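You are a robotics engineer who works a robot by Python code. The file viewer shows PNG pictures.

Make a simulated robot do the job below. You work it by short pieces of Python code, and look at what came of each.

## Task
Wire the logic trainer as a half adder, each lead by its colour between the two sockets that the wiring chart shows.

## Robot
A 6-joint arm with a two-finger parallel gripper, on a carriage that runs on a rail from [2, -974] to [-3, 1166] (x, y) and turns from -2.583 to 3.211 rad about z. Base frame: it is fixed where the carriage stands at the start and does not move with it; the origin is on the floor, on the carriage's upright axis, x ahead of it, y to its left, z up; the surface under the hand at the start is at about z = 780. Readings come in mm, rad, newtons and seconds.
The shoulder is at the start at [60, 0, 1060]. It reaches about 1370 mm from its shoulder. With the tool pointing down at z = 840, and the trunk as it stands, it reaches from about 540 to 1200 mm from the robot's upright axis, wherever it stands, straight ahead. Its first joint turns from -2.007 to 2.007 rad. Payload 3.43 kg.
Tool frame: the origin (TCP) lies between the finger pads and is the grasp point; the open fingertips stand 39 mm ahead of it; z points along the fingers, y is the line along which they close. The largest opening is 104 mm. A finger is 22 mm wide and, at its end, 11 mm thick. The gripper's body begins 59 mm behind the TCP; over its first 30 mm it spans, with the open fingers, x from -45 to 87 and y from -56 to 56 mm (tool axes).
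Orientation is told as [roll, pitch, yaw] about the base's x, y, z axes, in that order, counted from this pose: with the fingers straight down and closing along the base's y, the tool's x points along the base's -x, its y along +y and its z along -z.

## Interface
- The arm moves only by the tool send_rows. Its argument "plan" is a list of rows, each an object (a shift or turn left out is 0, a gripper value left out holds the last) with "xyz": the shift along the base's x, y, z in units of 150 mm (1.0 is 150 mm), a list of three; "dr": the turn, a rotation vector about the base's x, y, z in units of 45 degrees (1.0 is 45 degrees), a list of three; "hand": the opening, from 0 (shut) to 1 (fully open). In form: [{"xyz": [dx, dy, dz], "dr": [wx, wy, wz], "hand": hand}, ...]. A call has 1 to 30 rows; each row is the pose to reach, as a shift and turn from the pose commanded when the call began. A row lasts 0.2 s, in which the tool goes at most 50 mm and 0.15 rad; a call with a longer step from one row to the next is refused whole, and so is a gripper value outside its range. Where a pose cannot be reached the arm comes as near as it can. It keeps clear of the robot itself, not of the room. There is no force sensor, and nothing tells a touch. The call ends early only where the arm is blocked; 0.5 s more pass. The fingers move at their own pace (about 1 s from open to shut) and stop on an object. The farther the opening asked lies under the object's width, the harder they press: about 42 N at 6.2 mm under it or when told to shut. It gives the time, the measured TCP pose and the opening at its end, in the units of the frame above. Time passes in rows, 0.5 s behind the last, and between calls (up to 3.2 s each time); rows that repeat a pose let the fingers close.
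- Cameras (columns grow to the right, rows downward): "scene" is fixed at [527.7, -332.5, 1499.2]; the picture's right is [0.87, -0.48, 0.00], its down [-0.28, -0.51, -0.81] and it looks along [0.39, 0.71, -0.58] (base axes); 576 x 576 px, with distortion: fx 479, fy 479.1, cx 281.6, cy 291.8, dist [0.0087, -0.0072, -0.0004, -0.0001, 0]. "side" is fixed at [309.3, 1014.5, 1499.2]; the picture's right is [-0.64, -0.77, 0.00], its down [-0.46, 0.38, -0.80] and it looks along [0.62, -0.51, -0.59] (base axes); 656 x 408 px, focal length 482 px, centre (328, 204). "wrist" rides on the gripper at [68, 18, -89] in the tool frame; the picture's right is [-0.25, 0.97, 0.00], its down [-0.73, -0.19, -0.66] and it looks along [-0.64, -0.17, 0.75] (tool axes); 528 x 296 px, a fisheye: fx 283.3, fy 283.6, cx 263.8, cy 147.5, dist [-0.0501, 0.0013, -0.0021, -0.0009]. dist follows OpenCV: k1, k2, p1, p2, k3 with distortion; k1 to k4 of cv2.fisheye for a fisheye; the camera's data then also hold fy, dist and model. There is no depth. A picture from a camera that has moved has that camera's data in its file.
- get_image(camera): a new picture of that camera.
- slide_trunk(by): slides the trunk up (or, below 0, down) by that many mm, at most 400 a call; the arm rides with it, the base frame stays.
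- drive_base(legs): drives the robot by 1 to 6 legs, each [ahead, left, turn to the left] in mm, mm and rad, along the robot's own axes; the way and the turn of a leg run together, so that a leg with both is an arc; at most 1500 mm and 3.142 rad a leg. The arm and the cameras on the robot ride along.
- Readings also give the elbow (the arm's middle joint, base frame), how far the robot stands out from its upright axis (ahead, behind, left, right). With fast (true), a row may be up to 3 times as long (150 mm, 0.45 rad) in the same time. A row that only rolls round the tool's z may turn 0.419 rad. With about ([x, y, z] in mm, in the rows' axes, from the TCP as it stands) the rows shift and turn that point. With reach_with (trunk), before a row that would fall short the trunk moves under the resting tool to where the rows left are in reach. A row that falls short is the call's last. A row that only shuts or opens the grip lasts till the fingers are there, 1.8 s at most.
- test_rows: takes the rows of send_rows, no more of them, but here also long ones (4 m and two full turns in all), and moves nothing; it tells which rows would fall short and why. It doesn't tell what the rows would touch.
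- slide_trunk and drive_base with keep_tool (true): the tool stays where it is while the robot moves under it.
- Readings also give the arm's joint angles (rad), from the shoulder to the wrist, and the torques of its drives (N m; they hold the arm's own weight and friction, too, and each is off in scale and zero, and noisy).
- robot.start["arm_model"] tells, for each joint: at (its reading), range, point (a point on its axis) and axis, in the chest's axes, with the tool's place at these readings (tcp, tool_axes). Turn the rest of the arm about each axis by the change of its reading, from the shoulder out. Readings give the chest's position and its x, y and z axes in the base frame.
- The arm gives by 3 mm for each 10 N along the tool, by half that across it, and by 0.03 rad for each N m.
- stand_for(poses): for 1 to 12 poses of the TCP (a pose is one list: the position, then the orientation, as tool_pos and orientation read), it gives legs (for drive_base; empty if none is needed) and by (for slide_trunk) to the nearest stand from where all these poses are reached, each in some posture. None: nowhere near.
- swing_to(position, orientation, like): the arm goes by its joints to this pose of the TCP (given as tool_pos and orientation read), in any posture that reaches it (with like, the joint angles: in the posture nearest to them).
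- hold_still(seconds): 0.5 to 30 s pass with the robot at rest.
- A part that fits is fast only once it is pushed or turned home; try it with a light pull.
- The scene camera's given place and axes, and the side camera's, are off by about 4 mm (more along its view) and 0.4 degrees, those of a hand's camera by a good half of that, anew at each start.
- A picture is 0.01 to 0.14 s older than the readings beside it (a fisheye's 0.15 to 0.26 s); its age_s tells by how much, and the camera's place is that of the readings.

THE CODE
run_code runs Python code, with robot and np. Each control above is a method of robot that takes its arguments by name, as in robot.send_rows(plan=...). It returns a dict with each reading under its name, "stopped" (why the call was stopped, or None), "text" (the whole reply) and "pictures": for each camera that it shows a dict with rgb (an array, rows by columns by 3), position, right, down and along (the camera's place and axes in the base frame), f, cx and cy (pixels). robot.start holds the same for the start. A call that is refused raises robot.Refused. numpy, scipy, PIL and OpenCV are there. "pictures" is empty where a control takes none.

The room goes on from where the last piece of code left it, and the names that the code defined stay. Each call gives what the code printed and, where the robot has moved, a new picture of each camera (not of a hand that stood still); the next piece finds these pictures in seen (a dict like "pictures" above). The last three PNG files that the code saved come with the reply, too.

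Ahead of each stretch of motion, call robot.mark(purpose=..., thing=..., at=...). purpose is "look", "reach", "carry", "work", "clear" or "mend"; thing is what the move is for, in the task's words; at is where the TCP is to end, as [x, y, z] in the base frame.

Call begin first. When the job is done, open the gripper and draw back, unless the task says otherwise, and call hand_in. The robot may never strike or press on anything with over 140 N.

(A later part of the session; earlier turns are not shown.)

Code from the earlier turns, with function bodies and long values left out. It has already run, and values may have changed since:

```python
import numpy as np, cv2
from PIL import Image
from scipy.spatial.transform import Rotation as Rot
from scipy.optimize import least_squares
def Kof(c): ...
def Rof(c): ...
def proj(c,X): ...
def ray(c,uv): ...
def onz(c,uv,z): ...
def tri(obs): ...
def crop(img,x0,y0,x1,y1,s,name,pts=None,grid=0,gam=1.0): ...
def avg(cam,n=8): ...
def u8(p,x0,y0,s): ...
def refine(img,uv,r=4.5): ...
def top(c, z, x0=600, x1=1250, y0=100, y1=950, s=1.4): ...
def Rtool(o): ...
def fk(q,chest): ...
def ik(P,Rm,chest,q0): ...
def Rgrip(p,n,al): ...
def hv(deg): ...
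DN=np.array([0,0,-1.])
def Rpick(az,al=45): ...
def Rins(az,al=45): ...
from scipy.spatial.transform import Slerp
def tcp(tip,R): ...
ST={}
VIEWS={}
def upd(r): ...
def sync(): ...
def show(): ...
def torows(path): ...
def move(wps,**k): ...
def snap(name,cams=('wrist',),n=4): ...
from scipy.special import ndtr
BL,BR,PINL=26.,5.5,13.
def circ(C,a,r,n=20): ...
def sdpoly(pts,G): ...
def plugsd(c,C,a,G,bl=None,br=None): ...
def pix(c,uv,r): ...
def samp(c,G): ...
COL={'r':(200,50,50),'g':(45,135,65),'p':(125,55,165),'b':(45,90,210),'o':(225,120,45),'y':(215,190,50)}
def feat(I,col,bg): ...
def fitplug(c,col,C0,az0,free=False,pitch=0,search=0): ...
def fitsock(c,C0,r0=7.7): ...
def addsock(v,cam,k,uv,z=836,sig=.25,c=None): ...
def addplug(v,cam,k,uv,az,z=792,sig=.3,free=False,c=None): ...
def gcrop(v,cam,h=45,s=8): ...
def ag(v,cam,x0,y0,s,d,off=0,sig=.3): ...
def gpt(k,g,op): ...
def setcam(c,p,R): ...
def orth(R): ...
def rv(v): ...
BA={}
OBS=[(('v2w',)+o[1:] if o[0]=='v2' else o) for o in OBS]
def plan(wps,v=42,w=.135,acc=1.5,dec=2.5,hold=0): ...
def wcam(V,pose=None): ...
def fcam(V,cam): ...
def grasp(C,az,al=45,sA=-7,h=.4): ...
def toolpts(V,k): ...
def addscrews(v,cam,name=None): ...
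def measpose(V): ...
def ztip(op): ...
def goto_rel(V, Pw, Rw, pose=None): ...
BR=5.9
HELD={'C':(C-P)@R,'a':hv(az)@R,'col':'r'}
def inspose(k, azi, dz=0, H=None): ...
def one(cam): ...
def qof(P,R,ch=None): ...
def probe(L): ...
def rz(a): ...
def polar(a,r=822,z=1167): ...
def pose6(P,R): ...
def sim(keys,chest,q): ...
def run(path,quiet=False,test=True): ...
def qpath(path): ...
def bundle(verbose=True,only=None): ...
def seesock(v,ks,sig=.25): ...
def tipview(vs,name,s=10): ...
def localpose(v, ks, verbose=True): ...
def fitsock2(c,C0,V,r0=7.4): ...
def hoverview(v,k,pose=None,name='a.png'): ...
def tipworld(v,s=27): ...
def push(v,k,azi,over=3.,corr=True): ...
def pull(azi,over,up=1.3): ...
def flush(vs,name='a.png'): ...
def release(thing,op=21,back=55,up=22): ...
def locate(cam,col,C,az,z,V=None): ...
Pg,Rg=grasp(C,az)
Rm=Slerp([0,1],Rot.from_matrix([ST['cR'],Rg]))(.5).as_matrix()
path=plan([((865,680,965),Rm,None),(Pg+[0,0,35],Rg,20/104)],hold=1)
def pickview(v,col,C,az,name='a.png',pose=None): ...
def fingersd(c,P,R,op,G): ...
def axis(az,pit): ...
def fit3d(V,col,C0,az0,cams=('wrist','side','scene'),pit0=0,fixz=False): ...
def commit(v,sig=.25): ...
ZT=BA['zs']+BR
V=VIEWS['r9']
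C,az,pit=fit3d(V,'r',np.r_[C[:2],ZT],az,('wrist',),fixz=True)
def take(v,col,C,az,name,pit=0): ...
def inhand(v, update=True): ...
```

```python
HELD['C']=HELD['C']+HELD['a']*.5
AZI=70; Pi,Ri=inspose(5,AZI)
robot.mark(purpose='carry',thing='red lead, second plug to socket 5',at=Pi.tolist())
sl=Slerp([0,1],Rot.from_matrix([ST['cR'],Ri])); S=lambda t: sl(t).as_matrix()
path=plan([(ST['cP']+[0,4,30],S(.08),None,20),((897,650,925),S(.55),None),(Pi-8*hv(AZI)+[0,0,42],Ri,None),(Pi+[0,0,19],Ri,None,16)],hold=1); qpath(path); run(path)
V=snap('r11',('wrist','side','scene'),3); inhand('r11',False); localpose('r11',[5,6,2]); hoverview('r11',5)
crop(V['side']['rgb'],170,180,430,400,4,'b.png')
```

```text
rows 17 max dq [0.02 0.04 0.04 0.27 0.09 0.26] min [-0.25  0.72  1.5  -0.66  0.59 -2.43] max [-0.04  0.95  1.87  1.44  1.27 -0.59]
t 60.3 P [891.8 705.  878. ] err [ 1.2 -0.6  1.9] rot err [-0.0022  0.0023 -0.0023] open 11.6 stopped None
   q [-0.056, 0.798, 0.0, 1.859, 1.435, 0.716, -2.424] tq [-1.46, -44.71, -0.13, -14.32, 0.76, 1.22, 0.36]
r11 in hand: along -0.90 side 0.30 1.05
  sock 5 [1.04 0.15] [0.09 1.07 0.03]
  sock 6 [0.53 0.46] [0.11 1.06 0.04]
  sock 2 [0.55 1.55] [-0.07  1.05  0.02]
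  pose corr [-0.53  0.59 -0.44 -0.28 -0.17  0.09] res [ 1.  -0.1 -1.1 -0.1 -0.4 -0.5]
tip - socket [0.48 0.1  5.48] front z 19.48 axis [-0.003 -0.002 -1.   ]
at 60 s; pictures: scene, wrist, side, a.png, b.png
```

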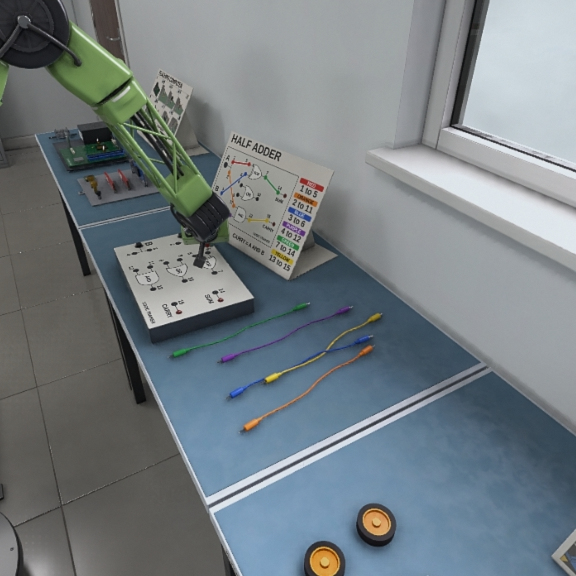

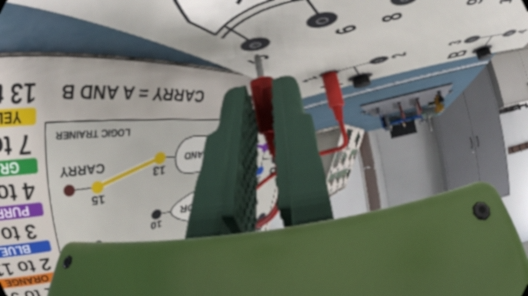

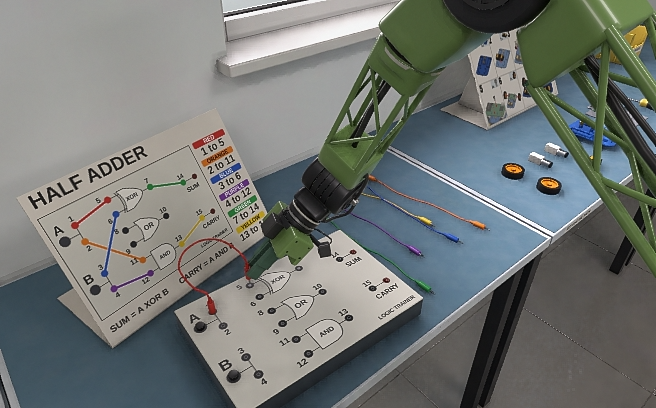

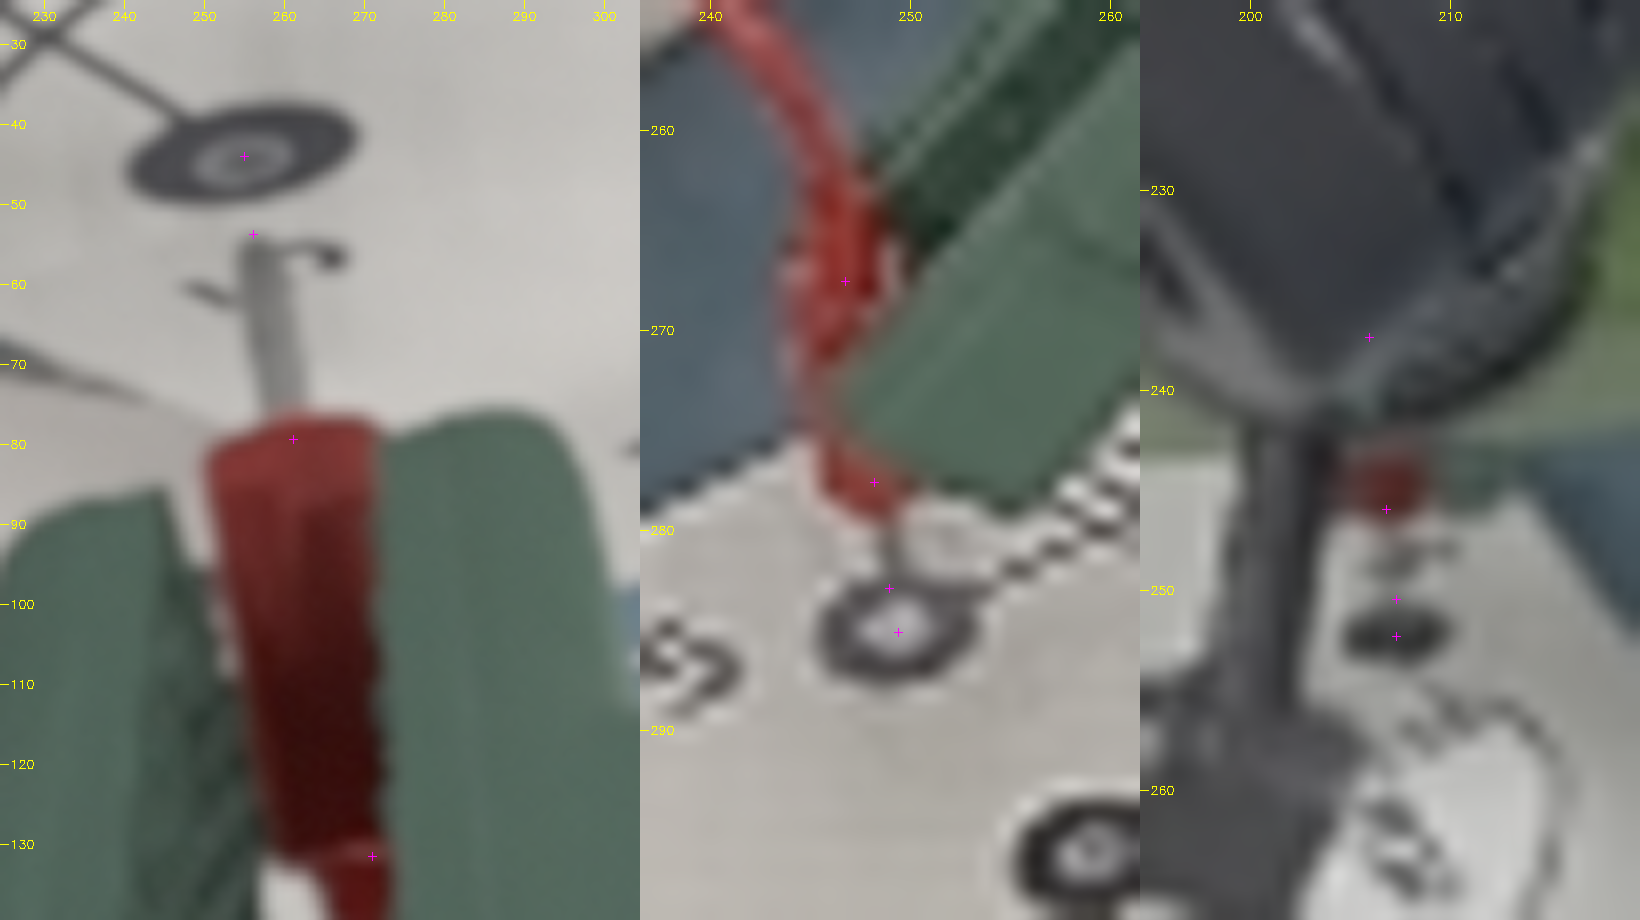

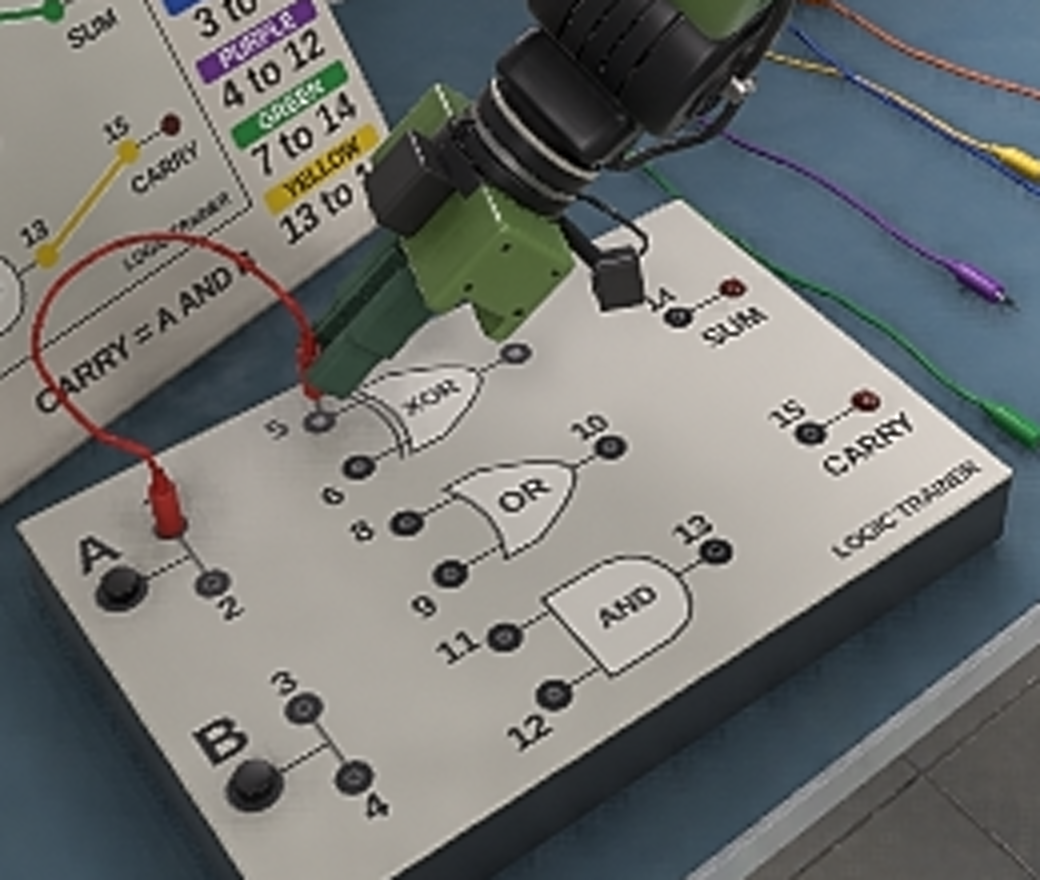

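```python
def seat(v,k,azi,thing,name,socks,over=6.5):
    e=tipworld(v)-BA['pts'][k]; fz=tipworld(v,13)[2]-BA['zs']; P0=ST['cP'].copy(); R=ST['cR']; lat=-np.r_[e[:2],0]
    robot.mark(purpose='work',thing=thing,at=(ST['P']+lat-[0,0,fz]).tolist())
    ds=[e[2]*.5,e[2]+.5,e[2]+5,e[2]+10,fz+1,fz+over*.7,fz+over,fz+over]
    run([(P0+lat+[0,0,-d]+hv(azi)*max(0,d-fz)*.3,R,None) for d in ds])
    V=snap(name+'a',('wrist',),2); localpose(name+'a',socks,False); t=tipworld(name+'a',13)-BA['pts'][k]; print('pressed: front - socket',np.round(t,2))
    lag=ST['P'][2]-ST['cP'][2]
    if abs(t[2])>1.2: flush([name+'a']); raise RuntimeError('not home')
    P0=ST['cP'].copy(); N=P0+[0,0,over+t[2]]-hv(azi)*over*.3
    run([((P0+N)/2,R,None),(N,R,None),(N+[0,0,1.2],R,None),(N+[0,0,1.2],R,None)])
    V=snap(name+'b',('wrist',),2); localpose(name+'b',socks,False); t2=tipworld(name+'b',13)-BA['pts'][k]; print('pulled: front - socket',np.round(t2,2))
    flush([name+'a',name+'b'])
HELD['C'][1]+=.25
seat('r11',5,AZI,'red plug into socket 5','r12',[6,2])
```

```text
t 62.2 P [891.  705.5 857.5] err [ 0.  -1.7  7.4] rot err [ 0.0095 -0.0035  0.0003] open 11.6 stopped None
   q [-0.054, 0.824, 0.0, 1.864, 1.48, 0.721, -2.482] tq [-1.07, -32.97, -0.01, -4.51, -0.17, -2.32, 0.35]
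pressed: front - socket [ 0.08 -0.29 -0.14]
t 63.1 P [891.2 705.9 857.7] err [0.9 0.5 0. ] rot err [-0.0006  0.004  -0.0002] open 11.6 stopped None
   q [-0.056, 0.82, 0.0, 1.862, 1.466, 0.712, -2.464] tq [-0.4, -47.2, -0.59, -14.79, 1.06, 1.23, 0.33]
pulled: front - socket [ 0.03 -0.56 -0.17]
at 63 s; pictures: scene, wrist, side, a.png
```

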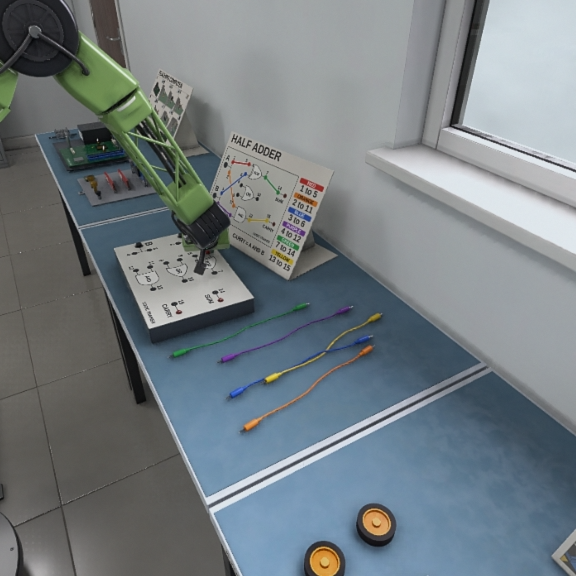

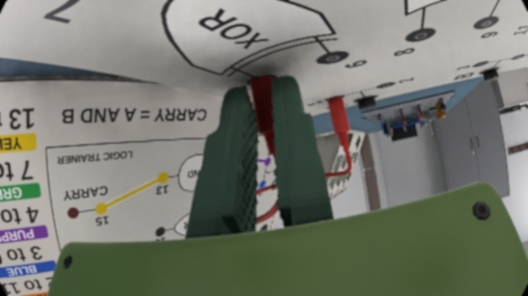

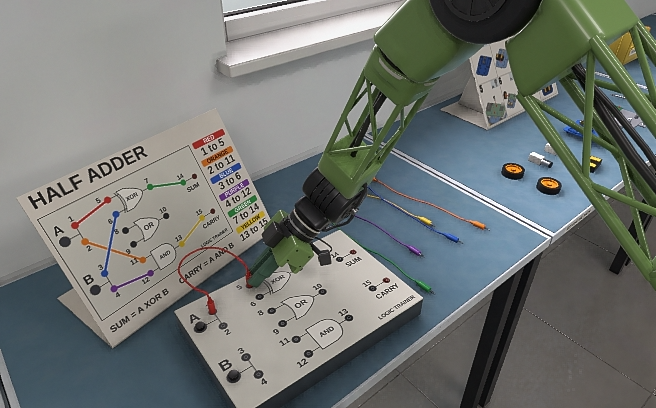

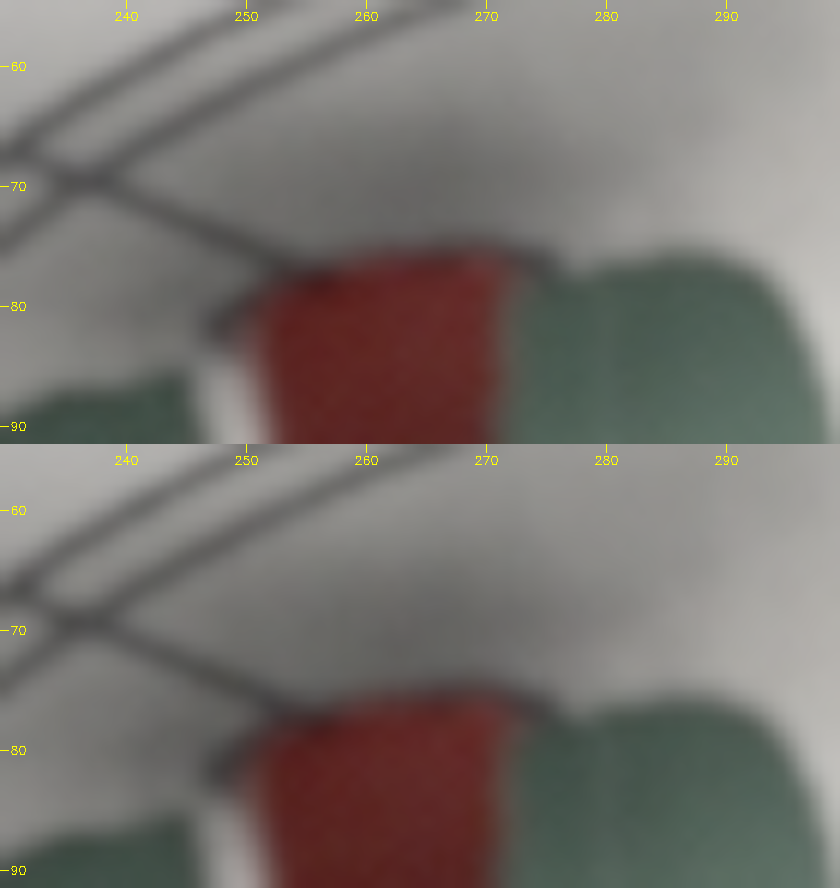

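```python
release('red plug in socket 5')
ZP=BA['zp']; C=BA['pts']['oN'].copy(); az=191.
Pg,Rg=grasp(C,az)
robot.mark(purpose='reach',thing='orange lead, near plug',at=Pg.tolist())
sl=Slerp([0,1],Rot.from_matrix([ST['cR'],Rg])); S=lambda t: sl(t).as_matrix()
path=plan([((845,520,965),S(.35),None),((795,290,915),S(.85),None),(Pg+[0,0,28],Rg,20/104,34)],hold=1); qpath(path); run(path)
V=snap('o1',('wrist','side','scene'),3)
C,az=pickview('o1','o',C,az); fit3d(V,'o',C,az,('wrist',),fixz=True)
crop(V['side']['rgb'],170,180,430,400,4,'b.png')
```

```text
t 64.8 P [879.  668.7 919.9] err [ 2.  -0.2  1.3] rot err [-0.0022  0.0023 -0.0003] open 21.0 stopped None
   q [-0.009, 0.733, 0.0, 1.881, 1.351, 0.744, -2.368] tq [-2.02, -43.83, -0.14, -14.5, 0.89, 1.2, 0.26]
rows 18 max dq [0.03 0.04 0.04 0.21 0.08 0.26] min [-0.01  0.64  1.51 -0.37  0.69 -2.37] max [ 0.34  0.97  1.88  1.35  1.39 -0.32]
t 68.6 P [776.1 191.6 833.1] err [1.6 1.1 0.9] rot err [-0.0001  0.0006 -0.001 ] open 20.2 stopped None
   q [0.333, 0.969, 0.0, 1.503, -0.372, 1.393, -0.325] tq [-1.92, -50.91, -0.6, -15.33, 0.21, 1.35, 0.4]
plug [758.79 186.5  786.22] 190.45 [ 1.41 -0.04 -0.54  0.06]
fit3d ('wrist',) [758.94 186.52 786.22] az 190.5 pitch -0.0 [ 1.39 -0.08]
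at 69 s; pictures: scene, wrist, side, a.png, b.png
```

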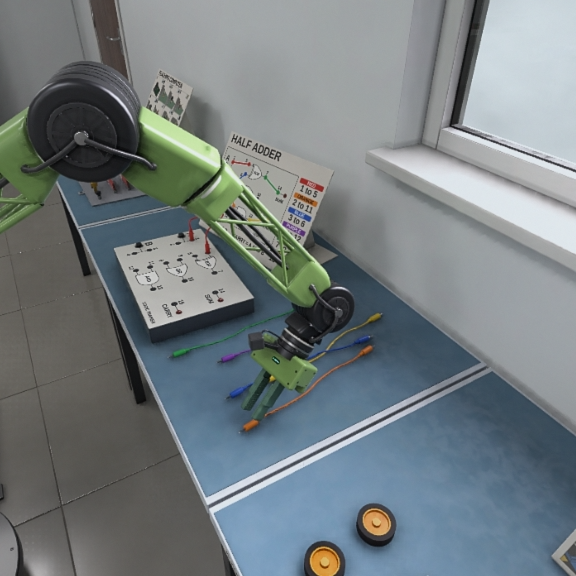

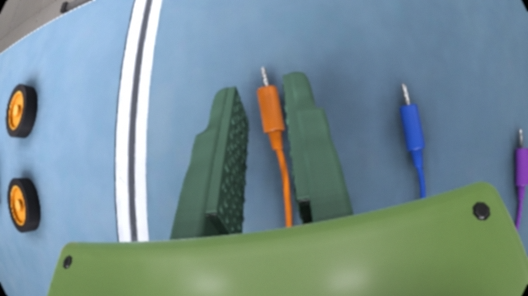

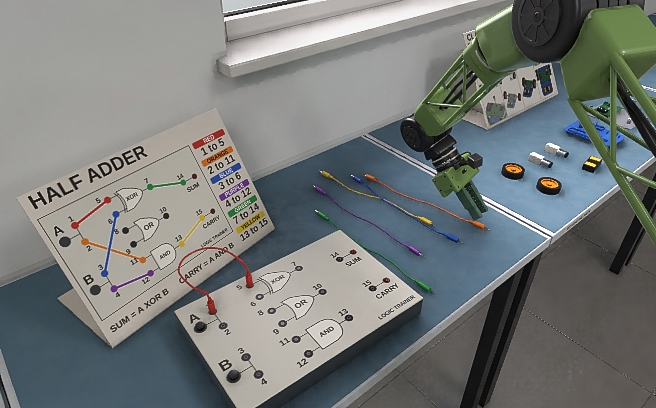

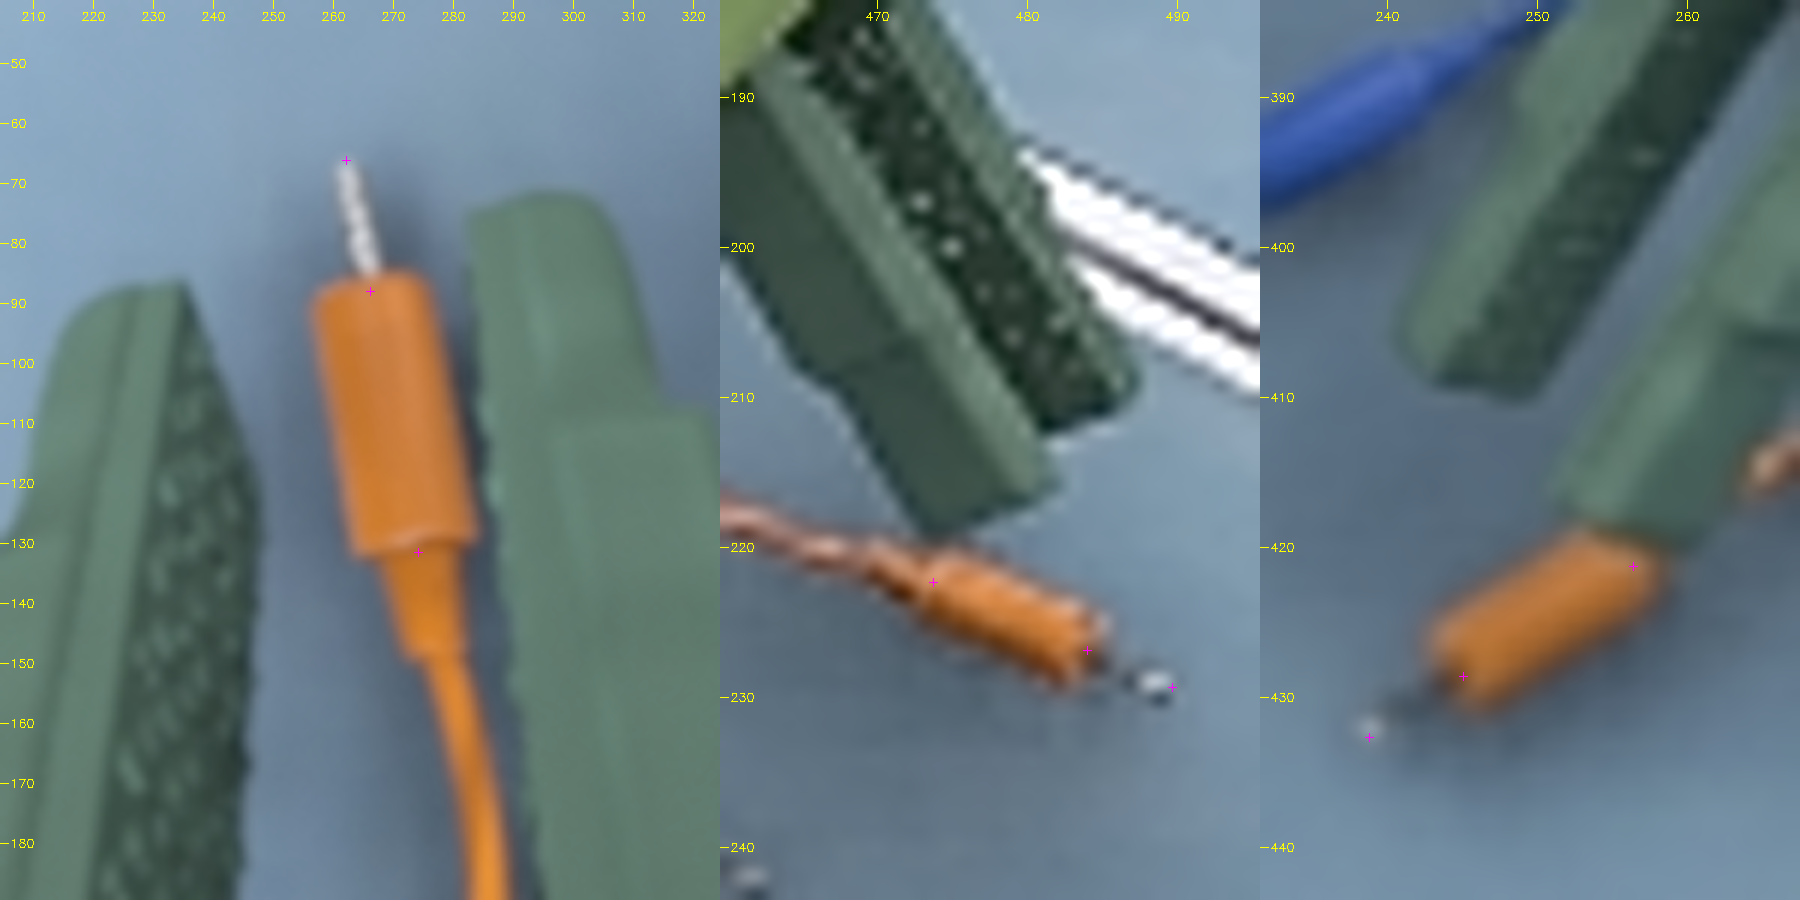

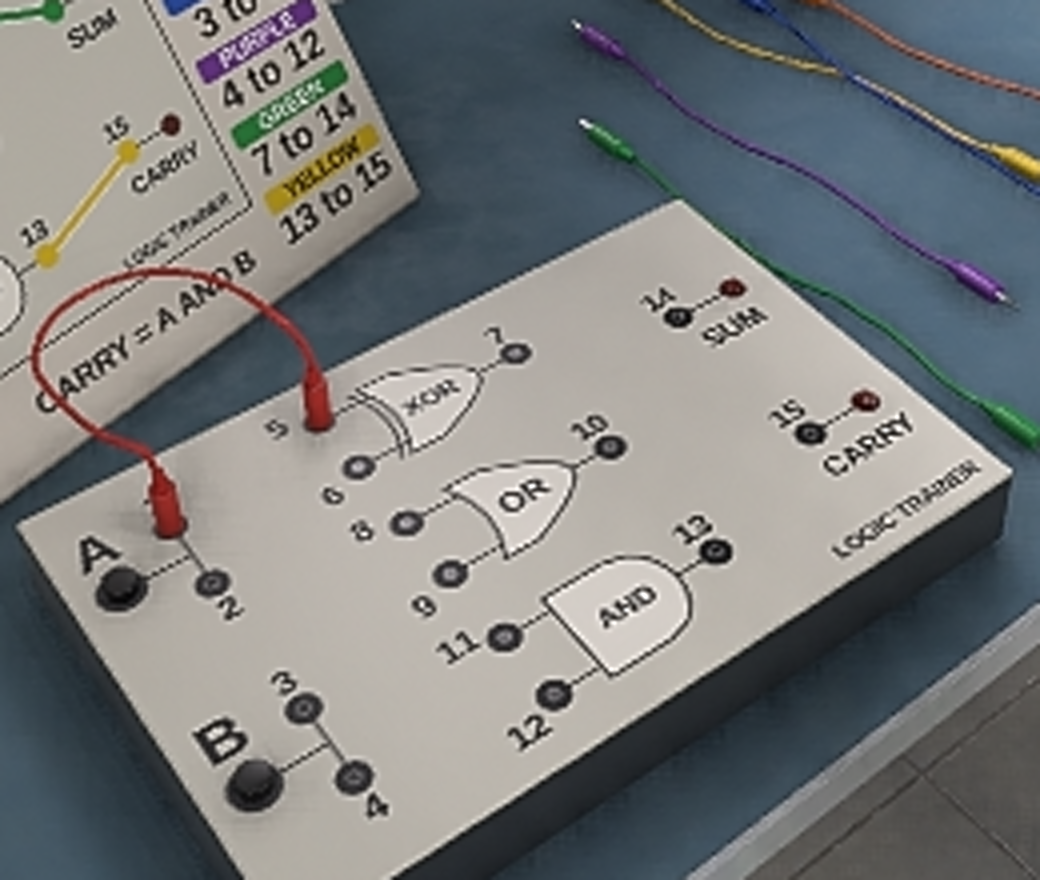

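```python
take('o1','o',C,az,'o2'); inhand('o2')
def shape(path,n=5):
    # moving average over one swing of the hanging plug
    Ps=np.array([ST['cP']]*(n-1)+[p[0] for p in path]+[path[-1][0]]*(n-1)); Rs=Rot.from_matrix([ST['cR']]*(n-1)+[p[1] for p in path]+[path[-1][1]]*(n-1))
    return [(Ps[i:i+n].mean(0),Rs[i:i+n].mean().as_matrix(),None) for i in range(len(Ps)-n+1)]
AZI=58; Pi,Ri=inspose(2,AZI)
robot.mark(purpose='carry',thing='orange lead, first plug to socket 2',at=Pi.tolist())
path=shape(plan([(ST['cP']+[25,5,70],Rpick(az,48),None,45),((910,216,1000),Rpick(az,70),None,47),((1022,238,1085),Rpick(az,88),None,42),((1020,245,1135),Rpick(az,90),None,28),((900,400,1165),Rpick(190,90),None,47),((786,545,1160),Rpick(190,92),None,47)],acc=.5,dec=.5))
qpath(path); run(path)
def hang(col,n=3):
    for i in range(n):
        out=[]; ims=[]
        for cam in('scene','side'):
            c=fcam({cam:one(cam)},cam); P=ST['P']+ST['R']@[-52,0,0]; u=proj(c,[P-[0,0,277]])[0].astype(int)
            ims.append(crop(c['rgb'],u[0]-45,u[1]-110,u[0]+45,u[1]+35,3,None,pts=proj(c,[P-[0,0,277]]),grid=20))
        yield np.vstack(ims)
Image.fromarray(np.hstack(list(hang('o')))).save('b.png')
tipview(['o2'],'a.png',7)
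```

```text
shift [ -1.9  -2.3 -28.7]
t 70.5 P [773.3 188.5 805.3] err [0.7 0.4 1.8] rot err [-0.0009 -0.0009  0.0007] open 11.5 stopped None
   q [0.337, 1.0, 0.0, 1.506, -0.372, 1.363, -0.309] tq [-0.46, -51.35, -0.12, -14.18, 0.15, 1.19, 0.34]
dz 0.12 {'C': array([-1.84517066,  0.        , 23.74475456]), 'a': array([0.70748112, 0.        , 0.70673225]), 'col': 'o', 'n': array([-0.70673215,  0.00098297,  0.70748053])}
o2 in hand: along -0.95 side -0.05 1.4
rows 27 max dq [0.04 0.05 0.1  0.04 0.05 0.03] min [-0.03  0.39  0.97 -0.37  0.97 -0.46] max [ 0.34  1.    1.75  0.01  1.4  -0.15]
t 76.3 P [ 786.7  543.4 1161.6] err [ 0.7 -1.6  1.6] rot err [-0.0005  0.0029  0.0035] open 11.5 stopped None
   q [-0.031, 0.396, 0.0, 1.74, 0.005, 0.974, -0.152] tq [-0.08, -31.31, -0.38, -21.19, 0.62, 0.1, 0.2]
at 78 s; pictures: scene, wrist, side, b.png, a.png
```

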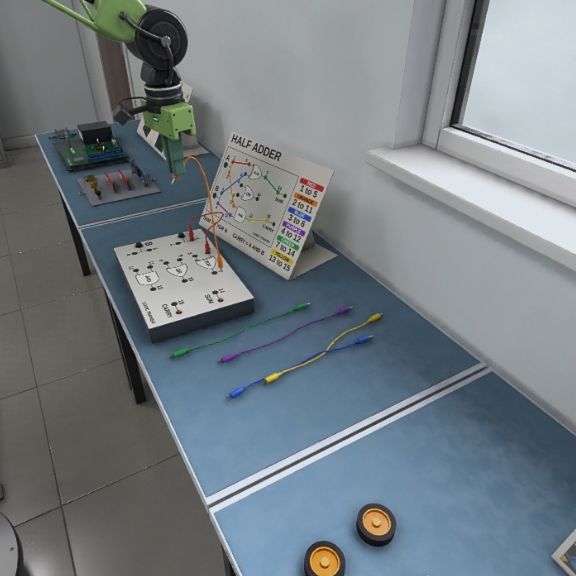

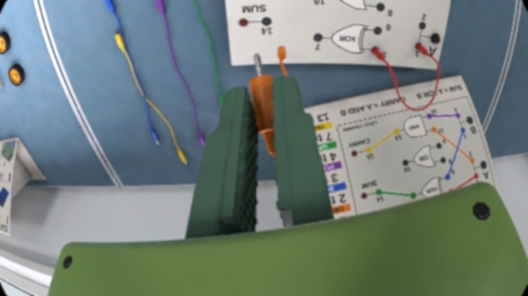

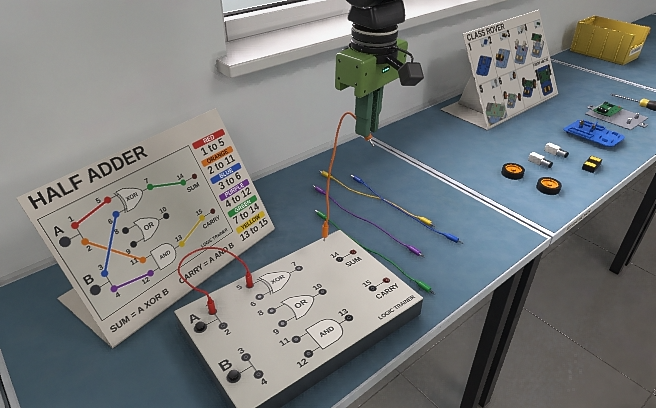

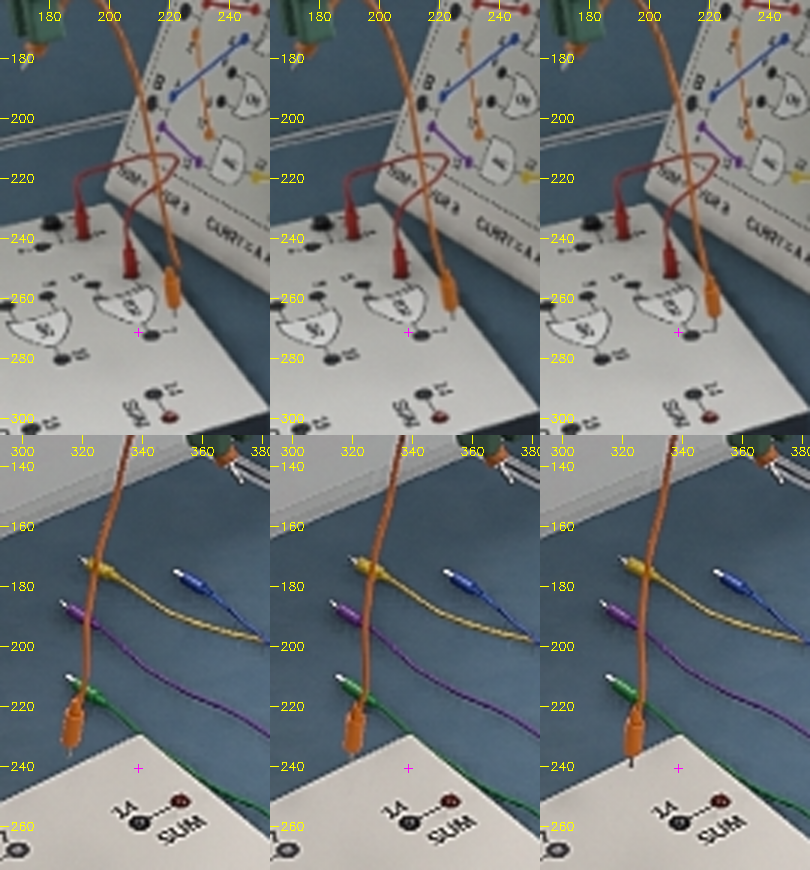

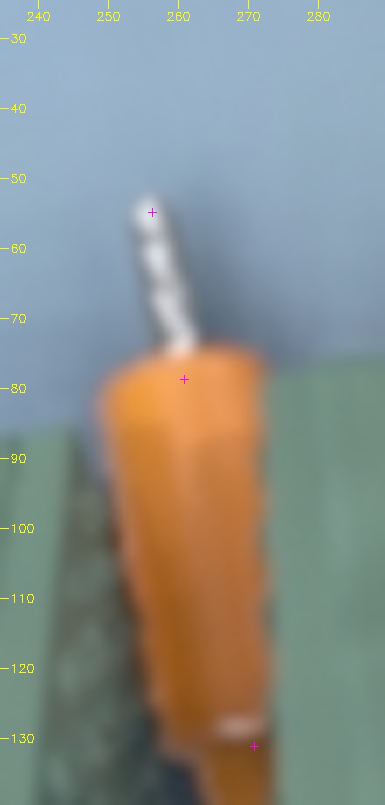

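```python
HELD['C']=HELD['C']+HELD['a']*.5
def blob(c,col,u,r=35):
    G=pix(c,np.array([u]),r); I=samp(c,G); f=np.array(COL[col],float); cs=(I@f)/np.linalg.norm(I,axis=1)/np.linalg.norm(f)
    m=np.zeros(c['rgb'].shape[:2],np.float32); m[G[:,1].astype(int),G[:,0].astype(int)]=(cs>.985)&(I.max(1)>70)
    b=cv2.GaussianBlur(m,(0,0),2.2); y,x=np.unravel_index(b.argmax(),b.shape); return np.array([x,y],float)
def hangpos(col,n=3):
    P=ST['P']+ST['R']@[-65,0,0]-[0,0,265]; out=[]
    for i in range(n):
        o=[]
        for cam in('scene','side'):
            c=fcam({cam:one(cam)},cam); o.append((c,blob(c,col,proj(c,P)[0],22)))
        X,e=tri(o); print(np.round(X),np.round(e,1).tolist()); out.append(X)
    return np.mean(out,0)
print(tri([(BA['scene'],np.array([222.,258])),(BA['side'],np.array([321.,229]))]))
Hn=hangpos('o',2); print(Hn-ST['P'])
```

```text
(array([875.5899523 , 567.21474872, 900.98621116]), [array([-0.57,  0.74]), array([-0.66, -0.92])])
[859. 557. 897.] [[-0.2, 0.2], [-0.2, -0.2]]
[859. 557. 897.] [[-0.2, 0.2], [-0.2, -0.2]]
[  72.48507745   13.47859596 -264.87420884]
at 80 s; pictures: none, as the robot has not moved
```

```python
wps=[((778,560,1130),Rpick(190,93),None,22),((785,605,1088),Rpick(200,99),None,26),((805,688,1020),Rpick(220,116),None,32),(Pi-14*hv(AZI)+[0,0,52],Ri,None,32),(Pi+[0,0,19],Ri,None,16)]
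path=plan(wps,hold=1); qpath(path); run(path)
V=snap('o3',('wrist','side','scene'),3); inhand('o3',False); localpose('o3',[2,6]); hoverview('o3',2)
def overview(V,name='b.png'):
    Image.fromarray(np.hstack([crop(V['side']['rgb'],170,188,430,408,4,None),crop(V['scene']['rgb'],105,174,265,350,5,None)])).save(name)
overview(V)
```

```text
rows 17 max dq [0.02 0.05 0.04 0.36 0.12 0.4 ] min [-0.2   0.39  1.74  0.    0.33 -2.65] max [-0.03  0.74  2.05  1.95  0.97 -0.14]
t 83.9 P [836.  794.8 876.7] err [ 0.8 -0.3  0.5] rot err [ 0.0016 -0.0051 -0.0008] open 11.5 stopped None
   q [-0.208, 0.744, 0.0, 2.03, 1.951, 0.585, -2.656] tq [-1.32, -42.13, -0.06, -11.5, 0.71, 1.28, 0.33]
o3 in hand: along -0.60 side 0.42 1.38
  sock 2 [1.15 0.68] [0.17 1.08 0.02]
  sock 6 [ 1.08 -0.15] [0.16 0.91 0.02]
  pose corr [-0.46  0.17 -0.43 -0.14  0.08  0.08] res [-0.2 -0.6  0.4  0.2]
tip - socket [ 0.27 -0.21  5.23] front z 19.23 axis [ 0.004  0.001 -1.   ]
at 84 s; pictures: scene, wrist, side, a.png, b.png
```

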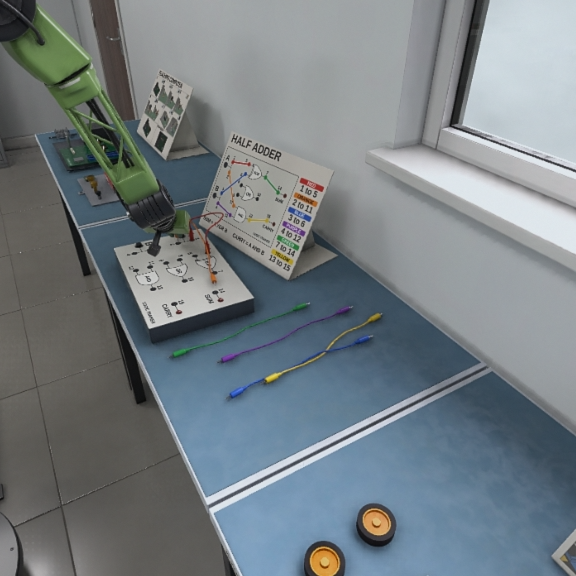

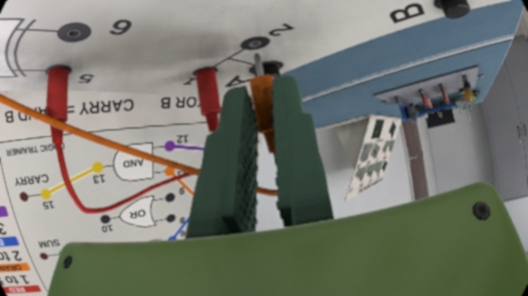

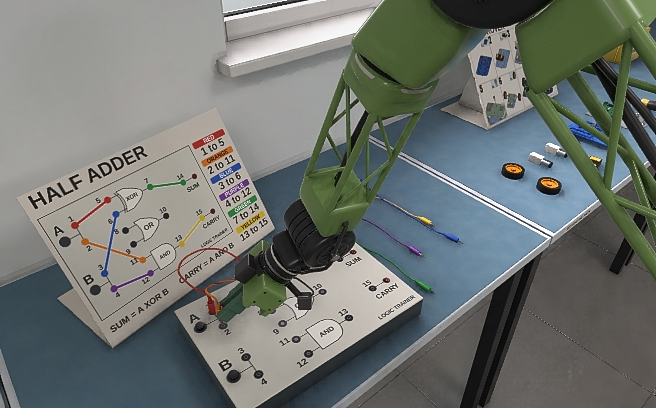

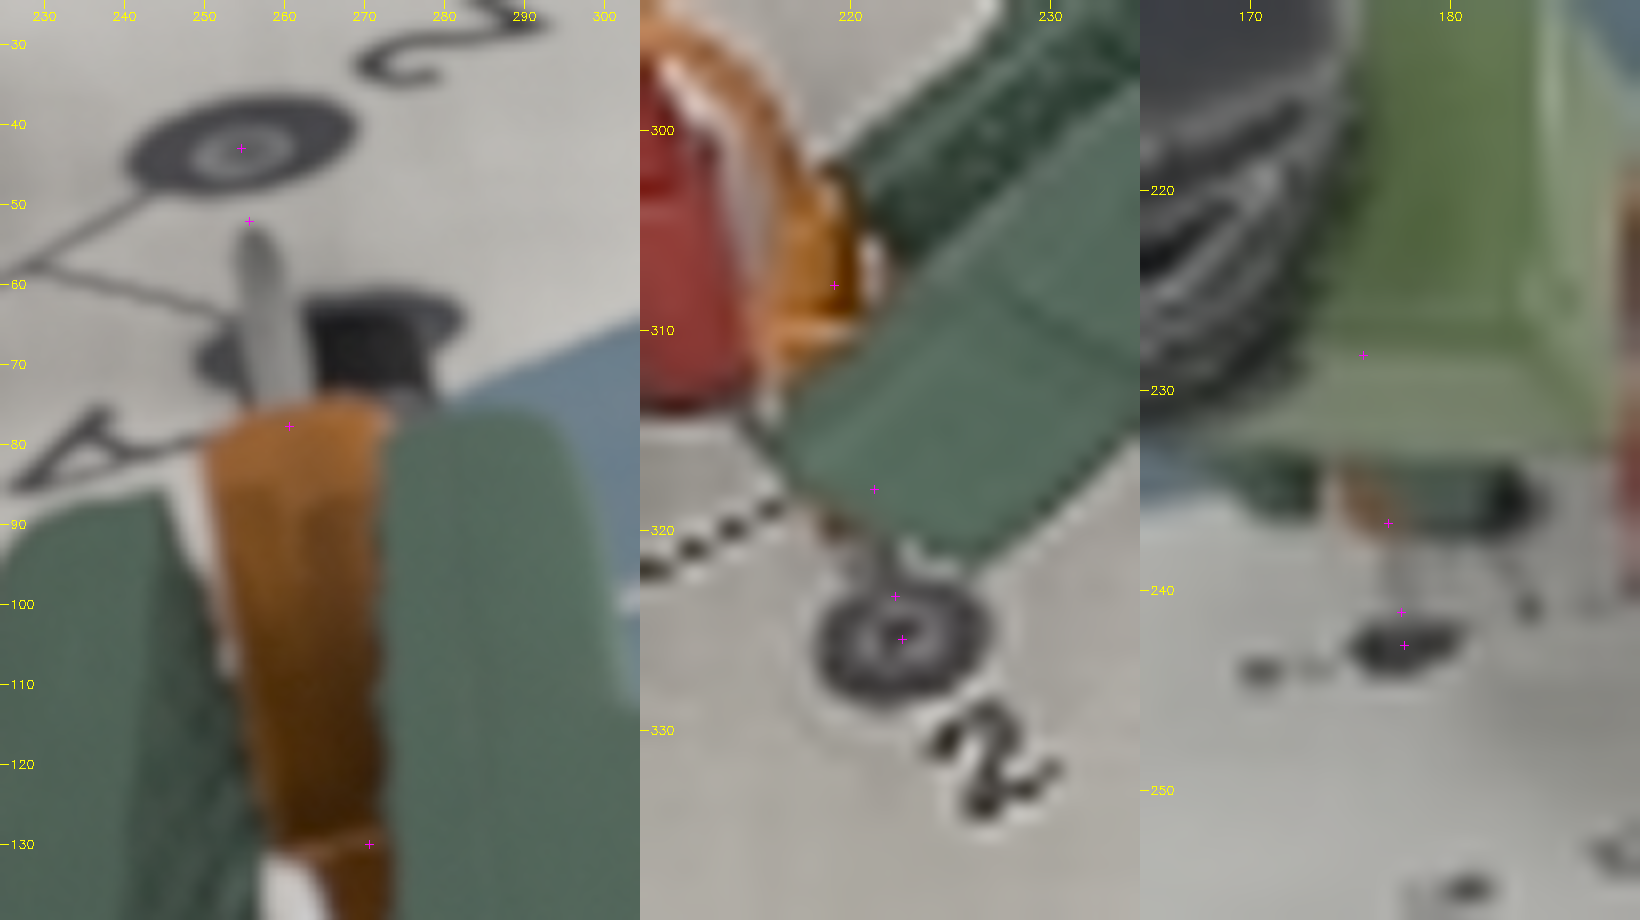

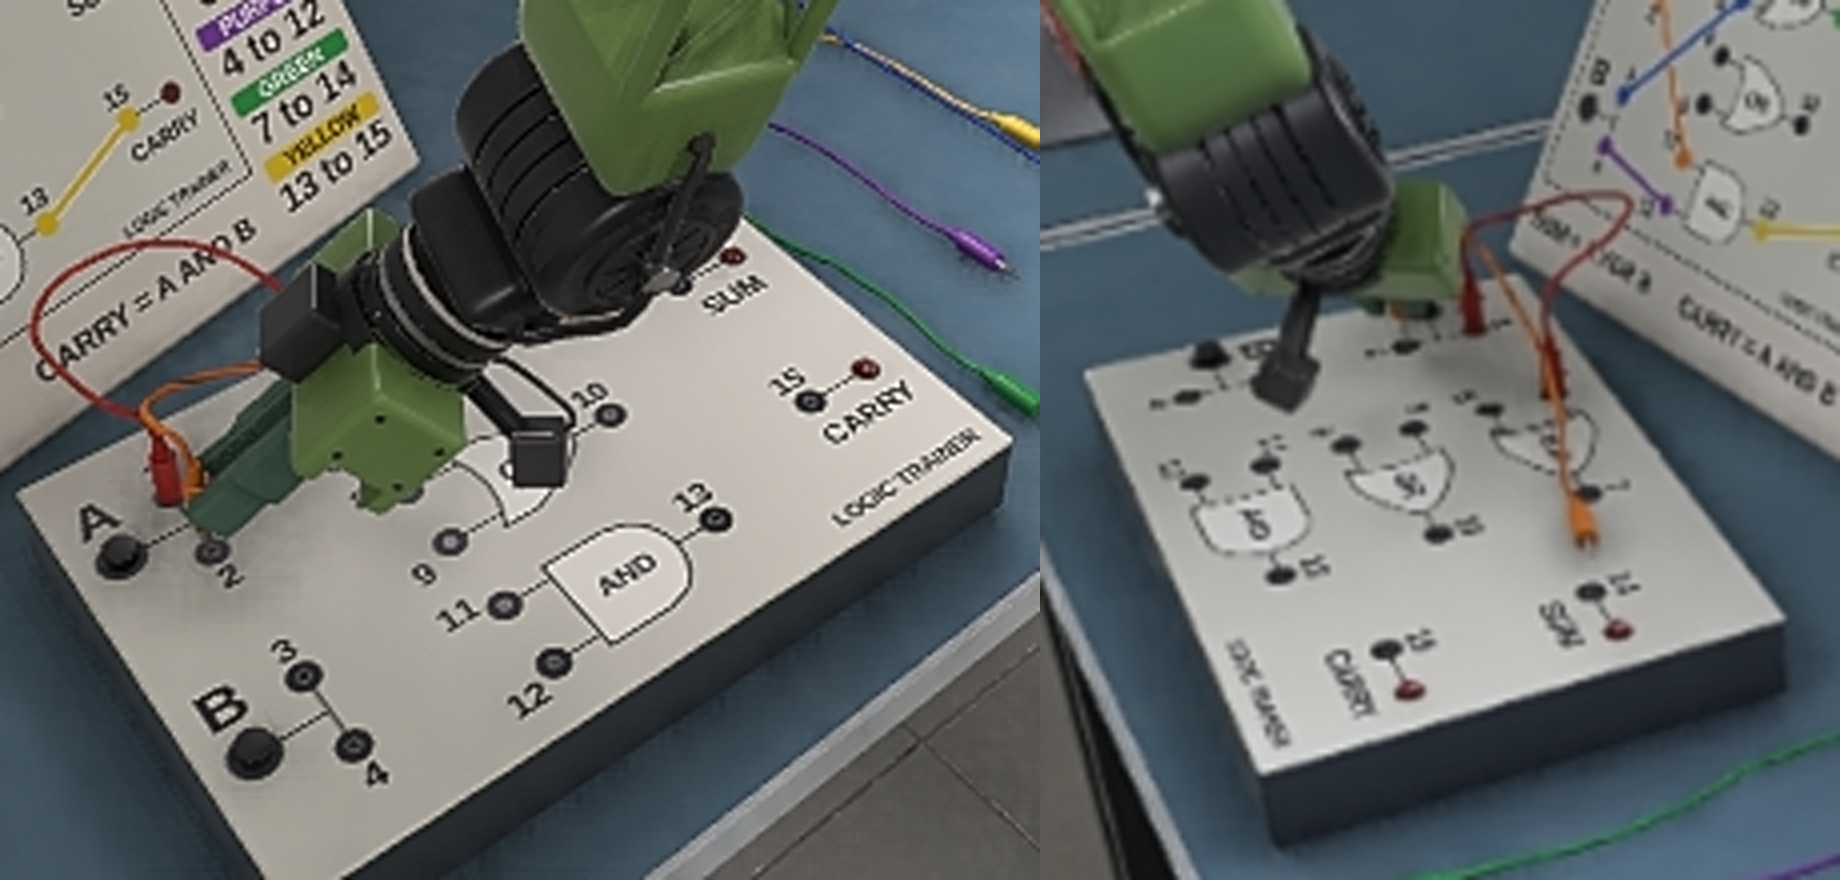

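```python
HELD['C'][1]=.25
seat('o3',2,AZI,'orange plug into socket 2','o4',[6,8])
```

```text
t 86.0 P [834.4 794.6 856.8] err [-1.8 -2.2  6.3] rot err [ 0.0091 -0.0082  0.0046] open 11.5 stopped None
   q [-0.206, 0.773, 0.0, 2.035, 2.0, 0.607, -2.717] tq [-1.48, -32.42, 0.23, -7.81, 0.76, -1.75, 0.17]
pressed: front - socket [ 0.12 -0.05 -0.36]
t 86.9 P [834.5 794.9 857. ] err [-0.7 -0.3 -0.8] rot err [ 0.0003 -0.0035  0.0019] open 11.5 stopped None
   q [-0.208, 0.77, 0.0, 2.035, 1.993, 0.597, -2.707] tq [-1.77, -44.76, -0.13, -13.26, 1.03, 1.94, 0.17]
pulled: front - socket [-0.14 -0.06 -0.54]
at 87 s; pictures: scene, wrist, side, a.png
```

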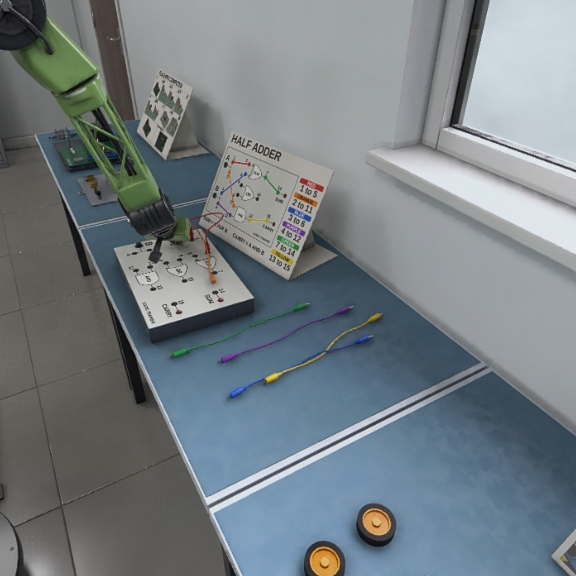

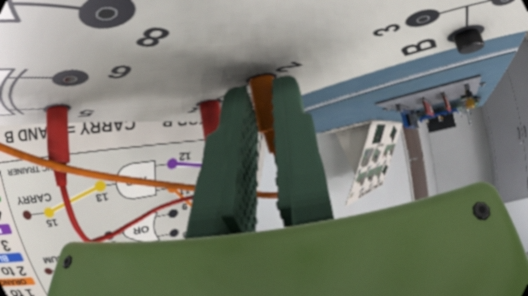

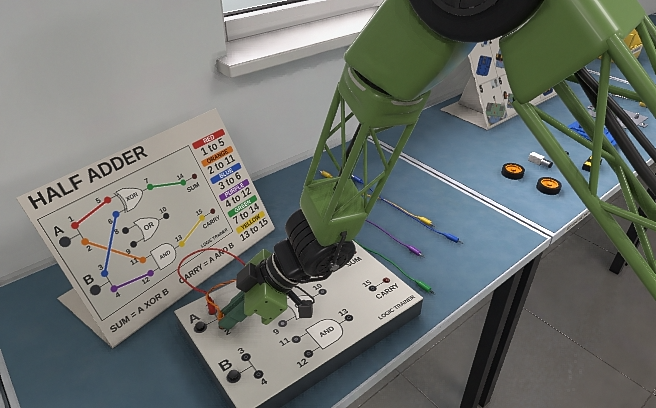

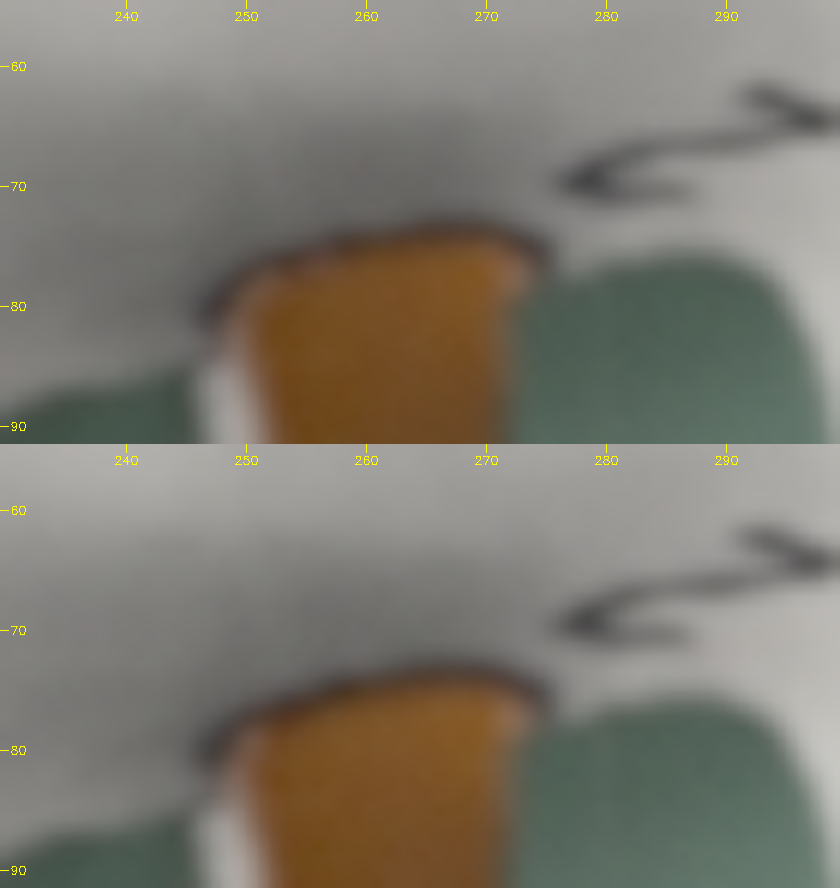

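```python
release('orange plug in socket 2')
C=BA['pts']['bN'].copy(); az=189.5
Pg,Rg=grasp(C,az)
robot.mark(purpose='reach',thing='blue lead, near plug',at=Pg.tolist())
sl=Slerp([0,1],Rot.from_matrix([ST['cR'],Rg])); S=lambda t: sl(t).as_matrix()
path=plan([((795,640,965),S(.25),None),((785,380,925),S(.82),None),(Pg+[0,0,28],Rg,20/104,34)],hold=1); qpath(path); run(path)
V=snap('b1',('wrist','side','scene'),3)
C,az=pickview('b1','b',C,az); fit3d(V,'b',C,az,('wrist',),fixz=True); overview(V)
```

```text
t 88.6 P [816.1 762.8 918.5] err [ 1.5  0.6 -0.2] rot err [-0.0018 -0.003  -0.0018] open 20.4 stopped None
   q [-0.166, 0.668, 0.0, 2.079, 1.866, 0.588, -2.601] tq [-1.39, -40.97, -0.17, -12.98, 0.79, 1.31, 0.37]
rows 18 max dq [0.03 0.05 0.05 0.34 0.1  0.37] min [-0.17  0.57  1.55 -0.3   0.48 -2.6 ] max [ 0.25  0.95  2.08  1.87  1.39 -0.25]
t 92.7 P [783.5 275.1 833.6] err [-0.7 -0.   1.4] rot err [-0.0017  0.0013  0.0006] open 20.4 stopped None
   q [0.244, 0.955, 0.0, 1.543, -0.297, 1.393, -0.246] tq [-1.1, -49.91, 0.26, -14.31, 0.18, 1.39, 0.26]
plug [768.33 271.47 786.22] 189.13 [ 1.26  0.03 -0.9   0.09]
fit3d ('wrist',) [768.76 271.55 786.22] az 189.2 pitch -0.0 [ 1.1  -0.07]
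at 93 s; pictures: scene, wrist, side, a.png, b.png
```

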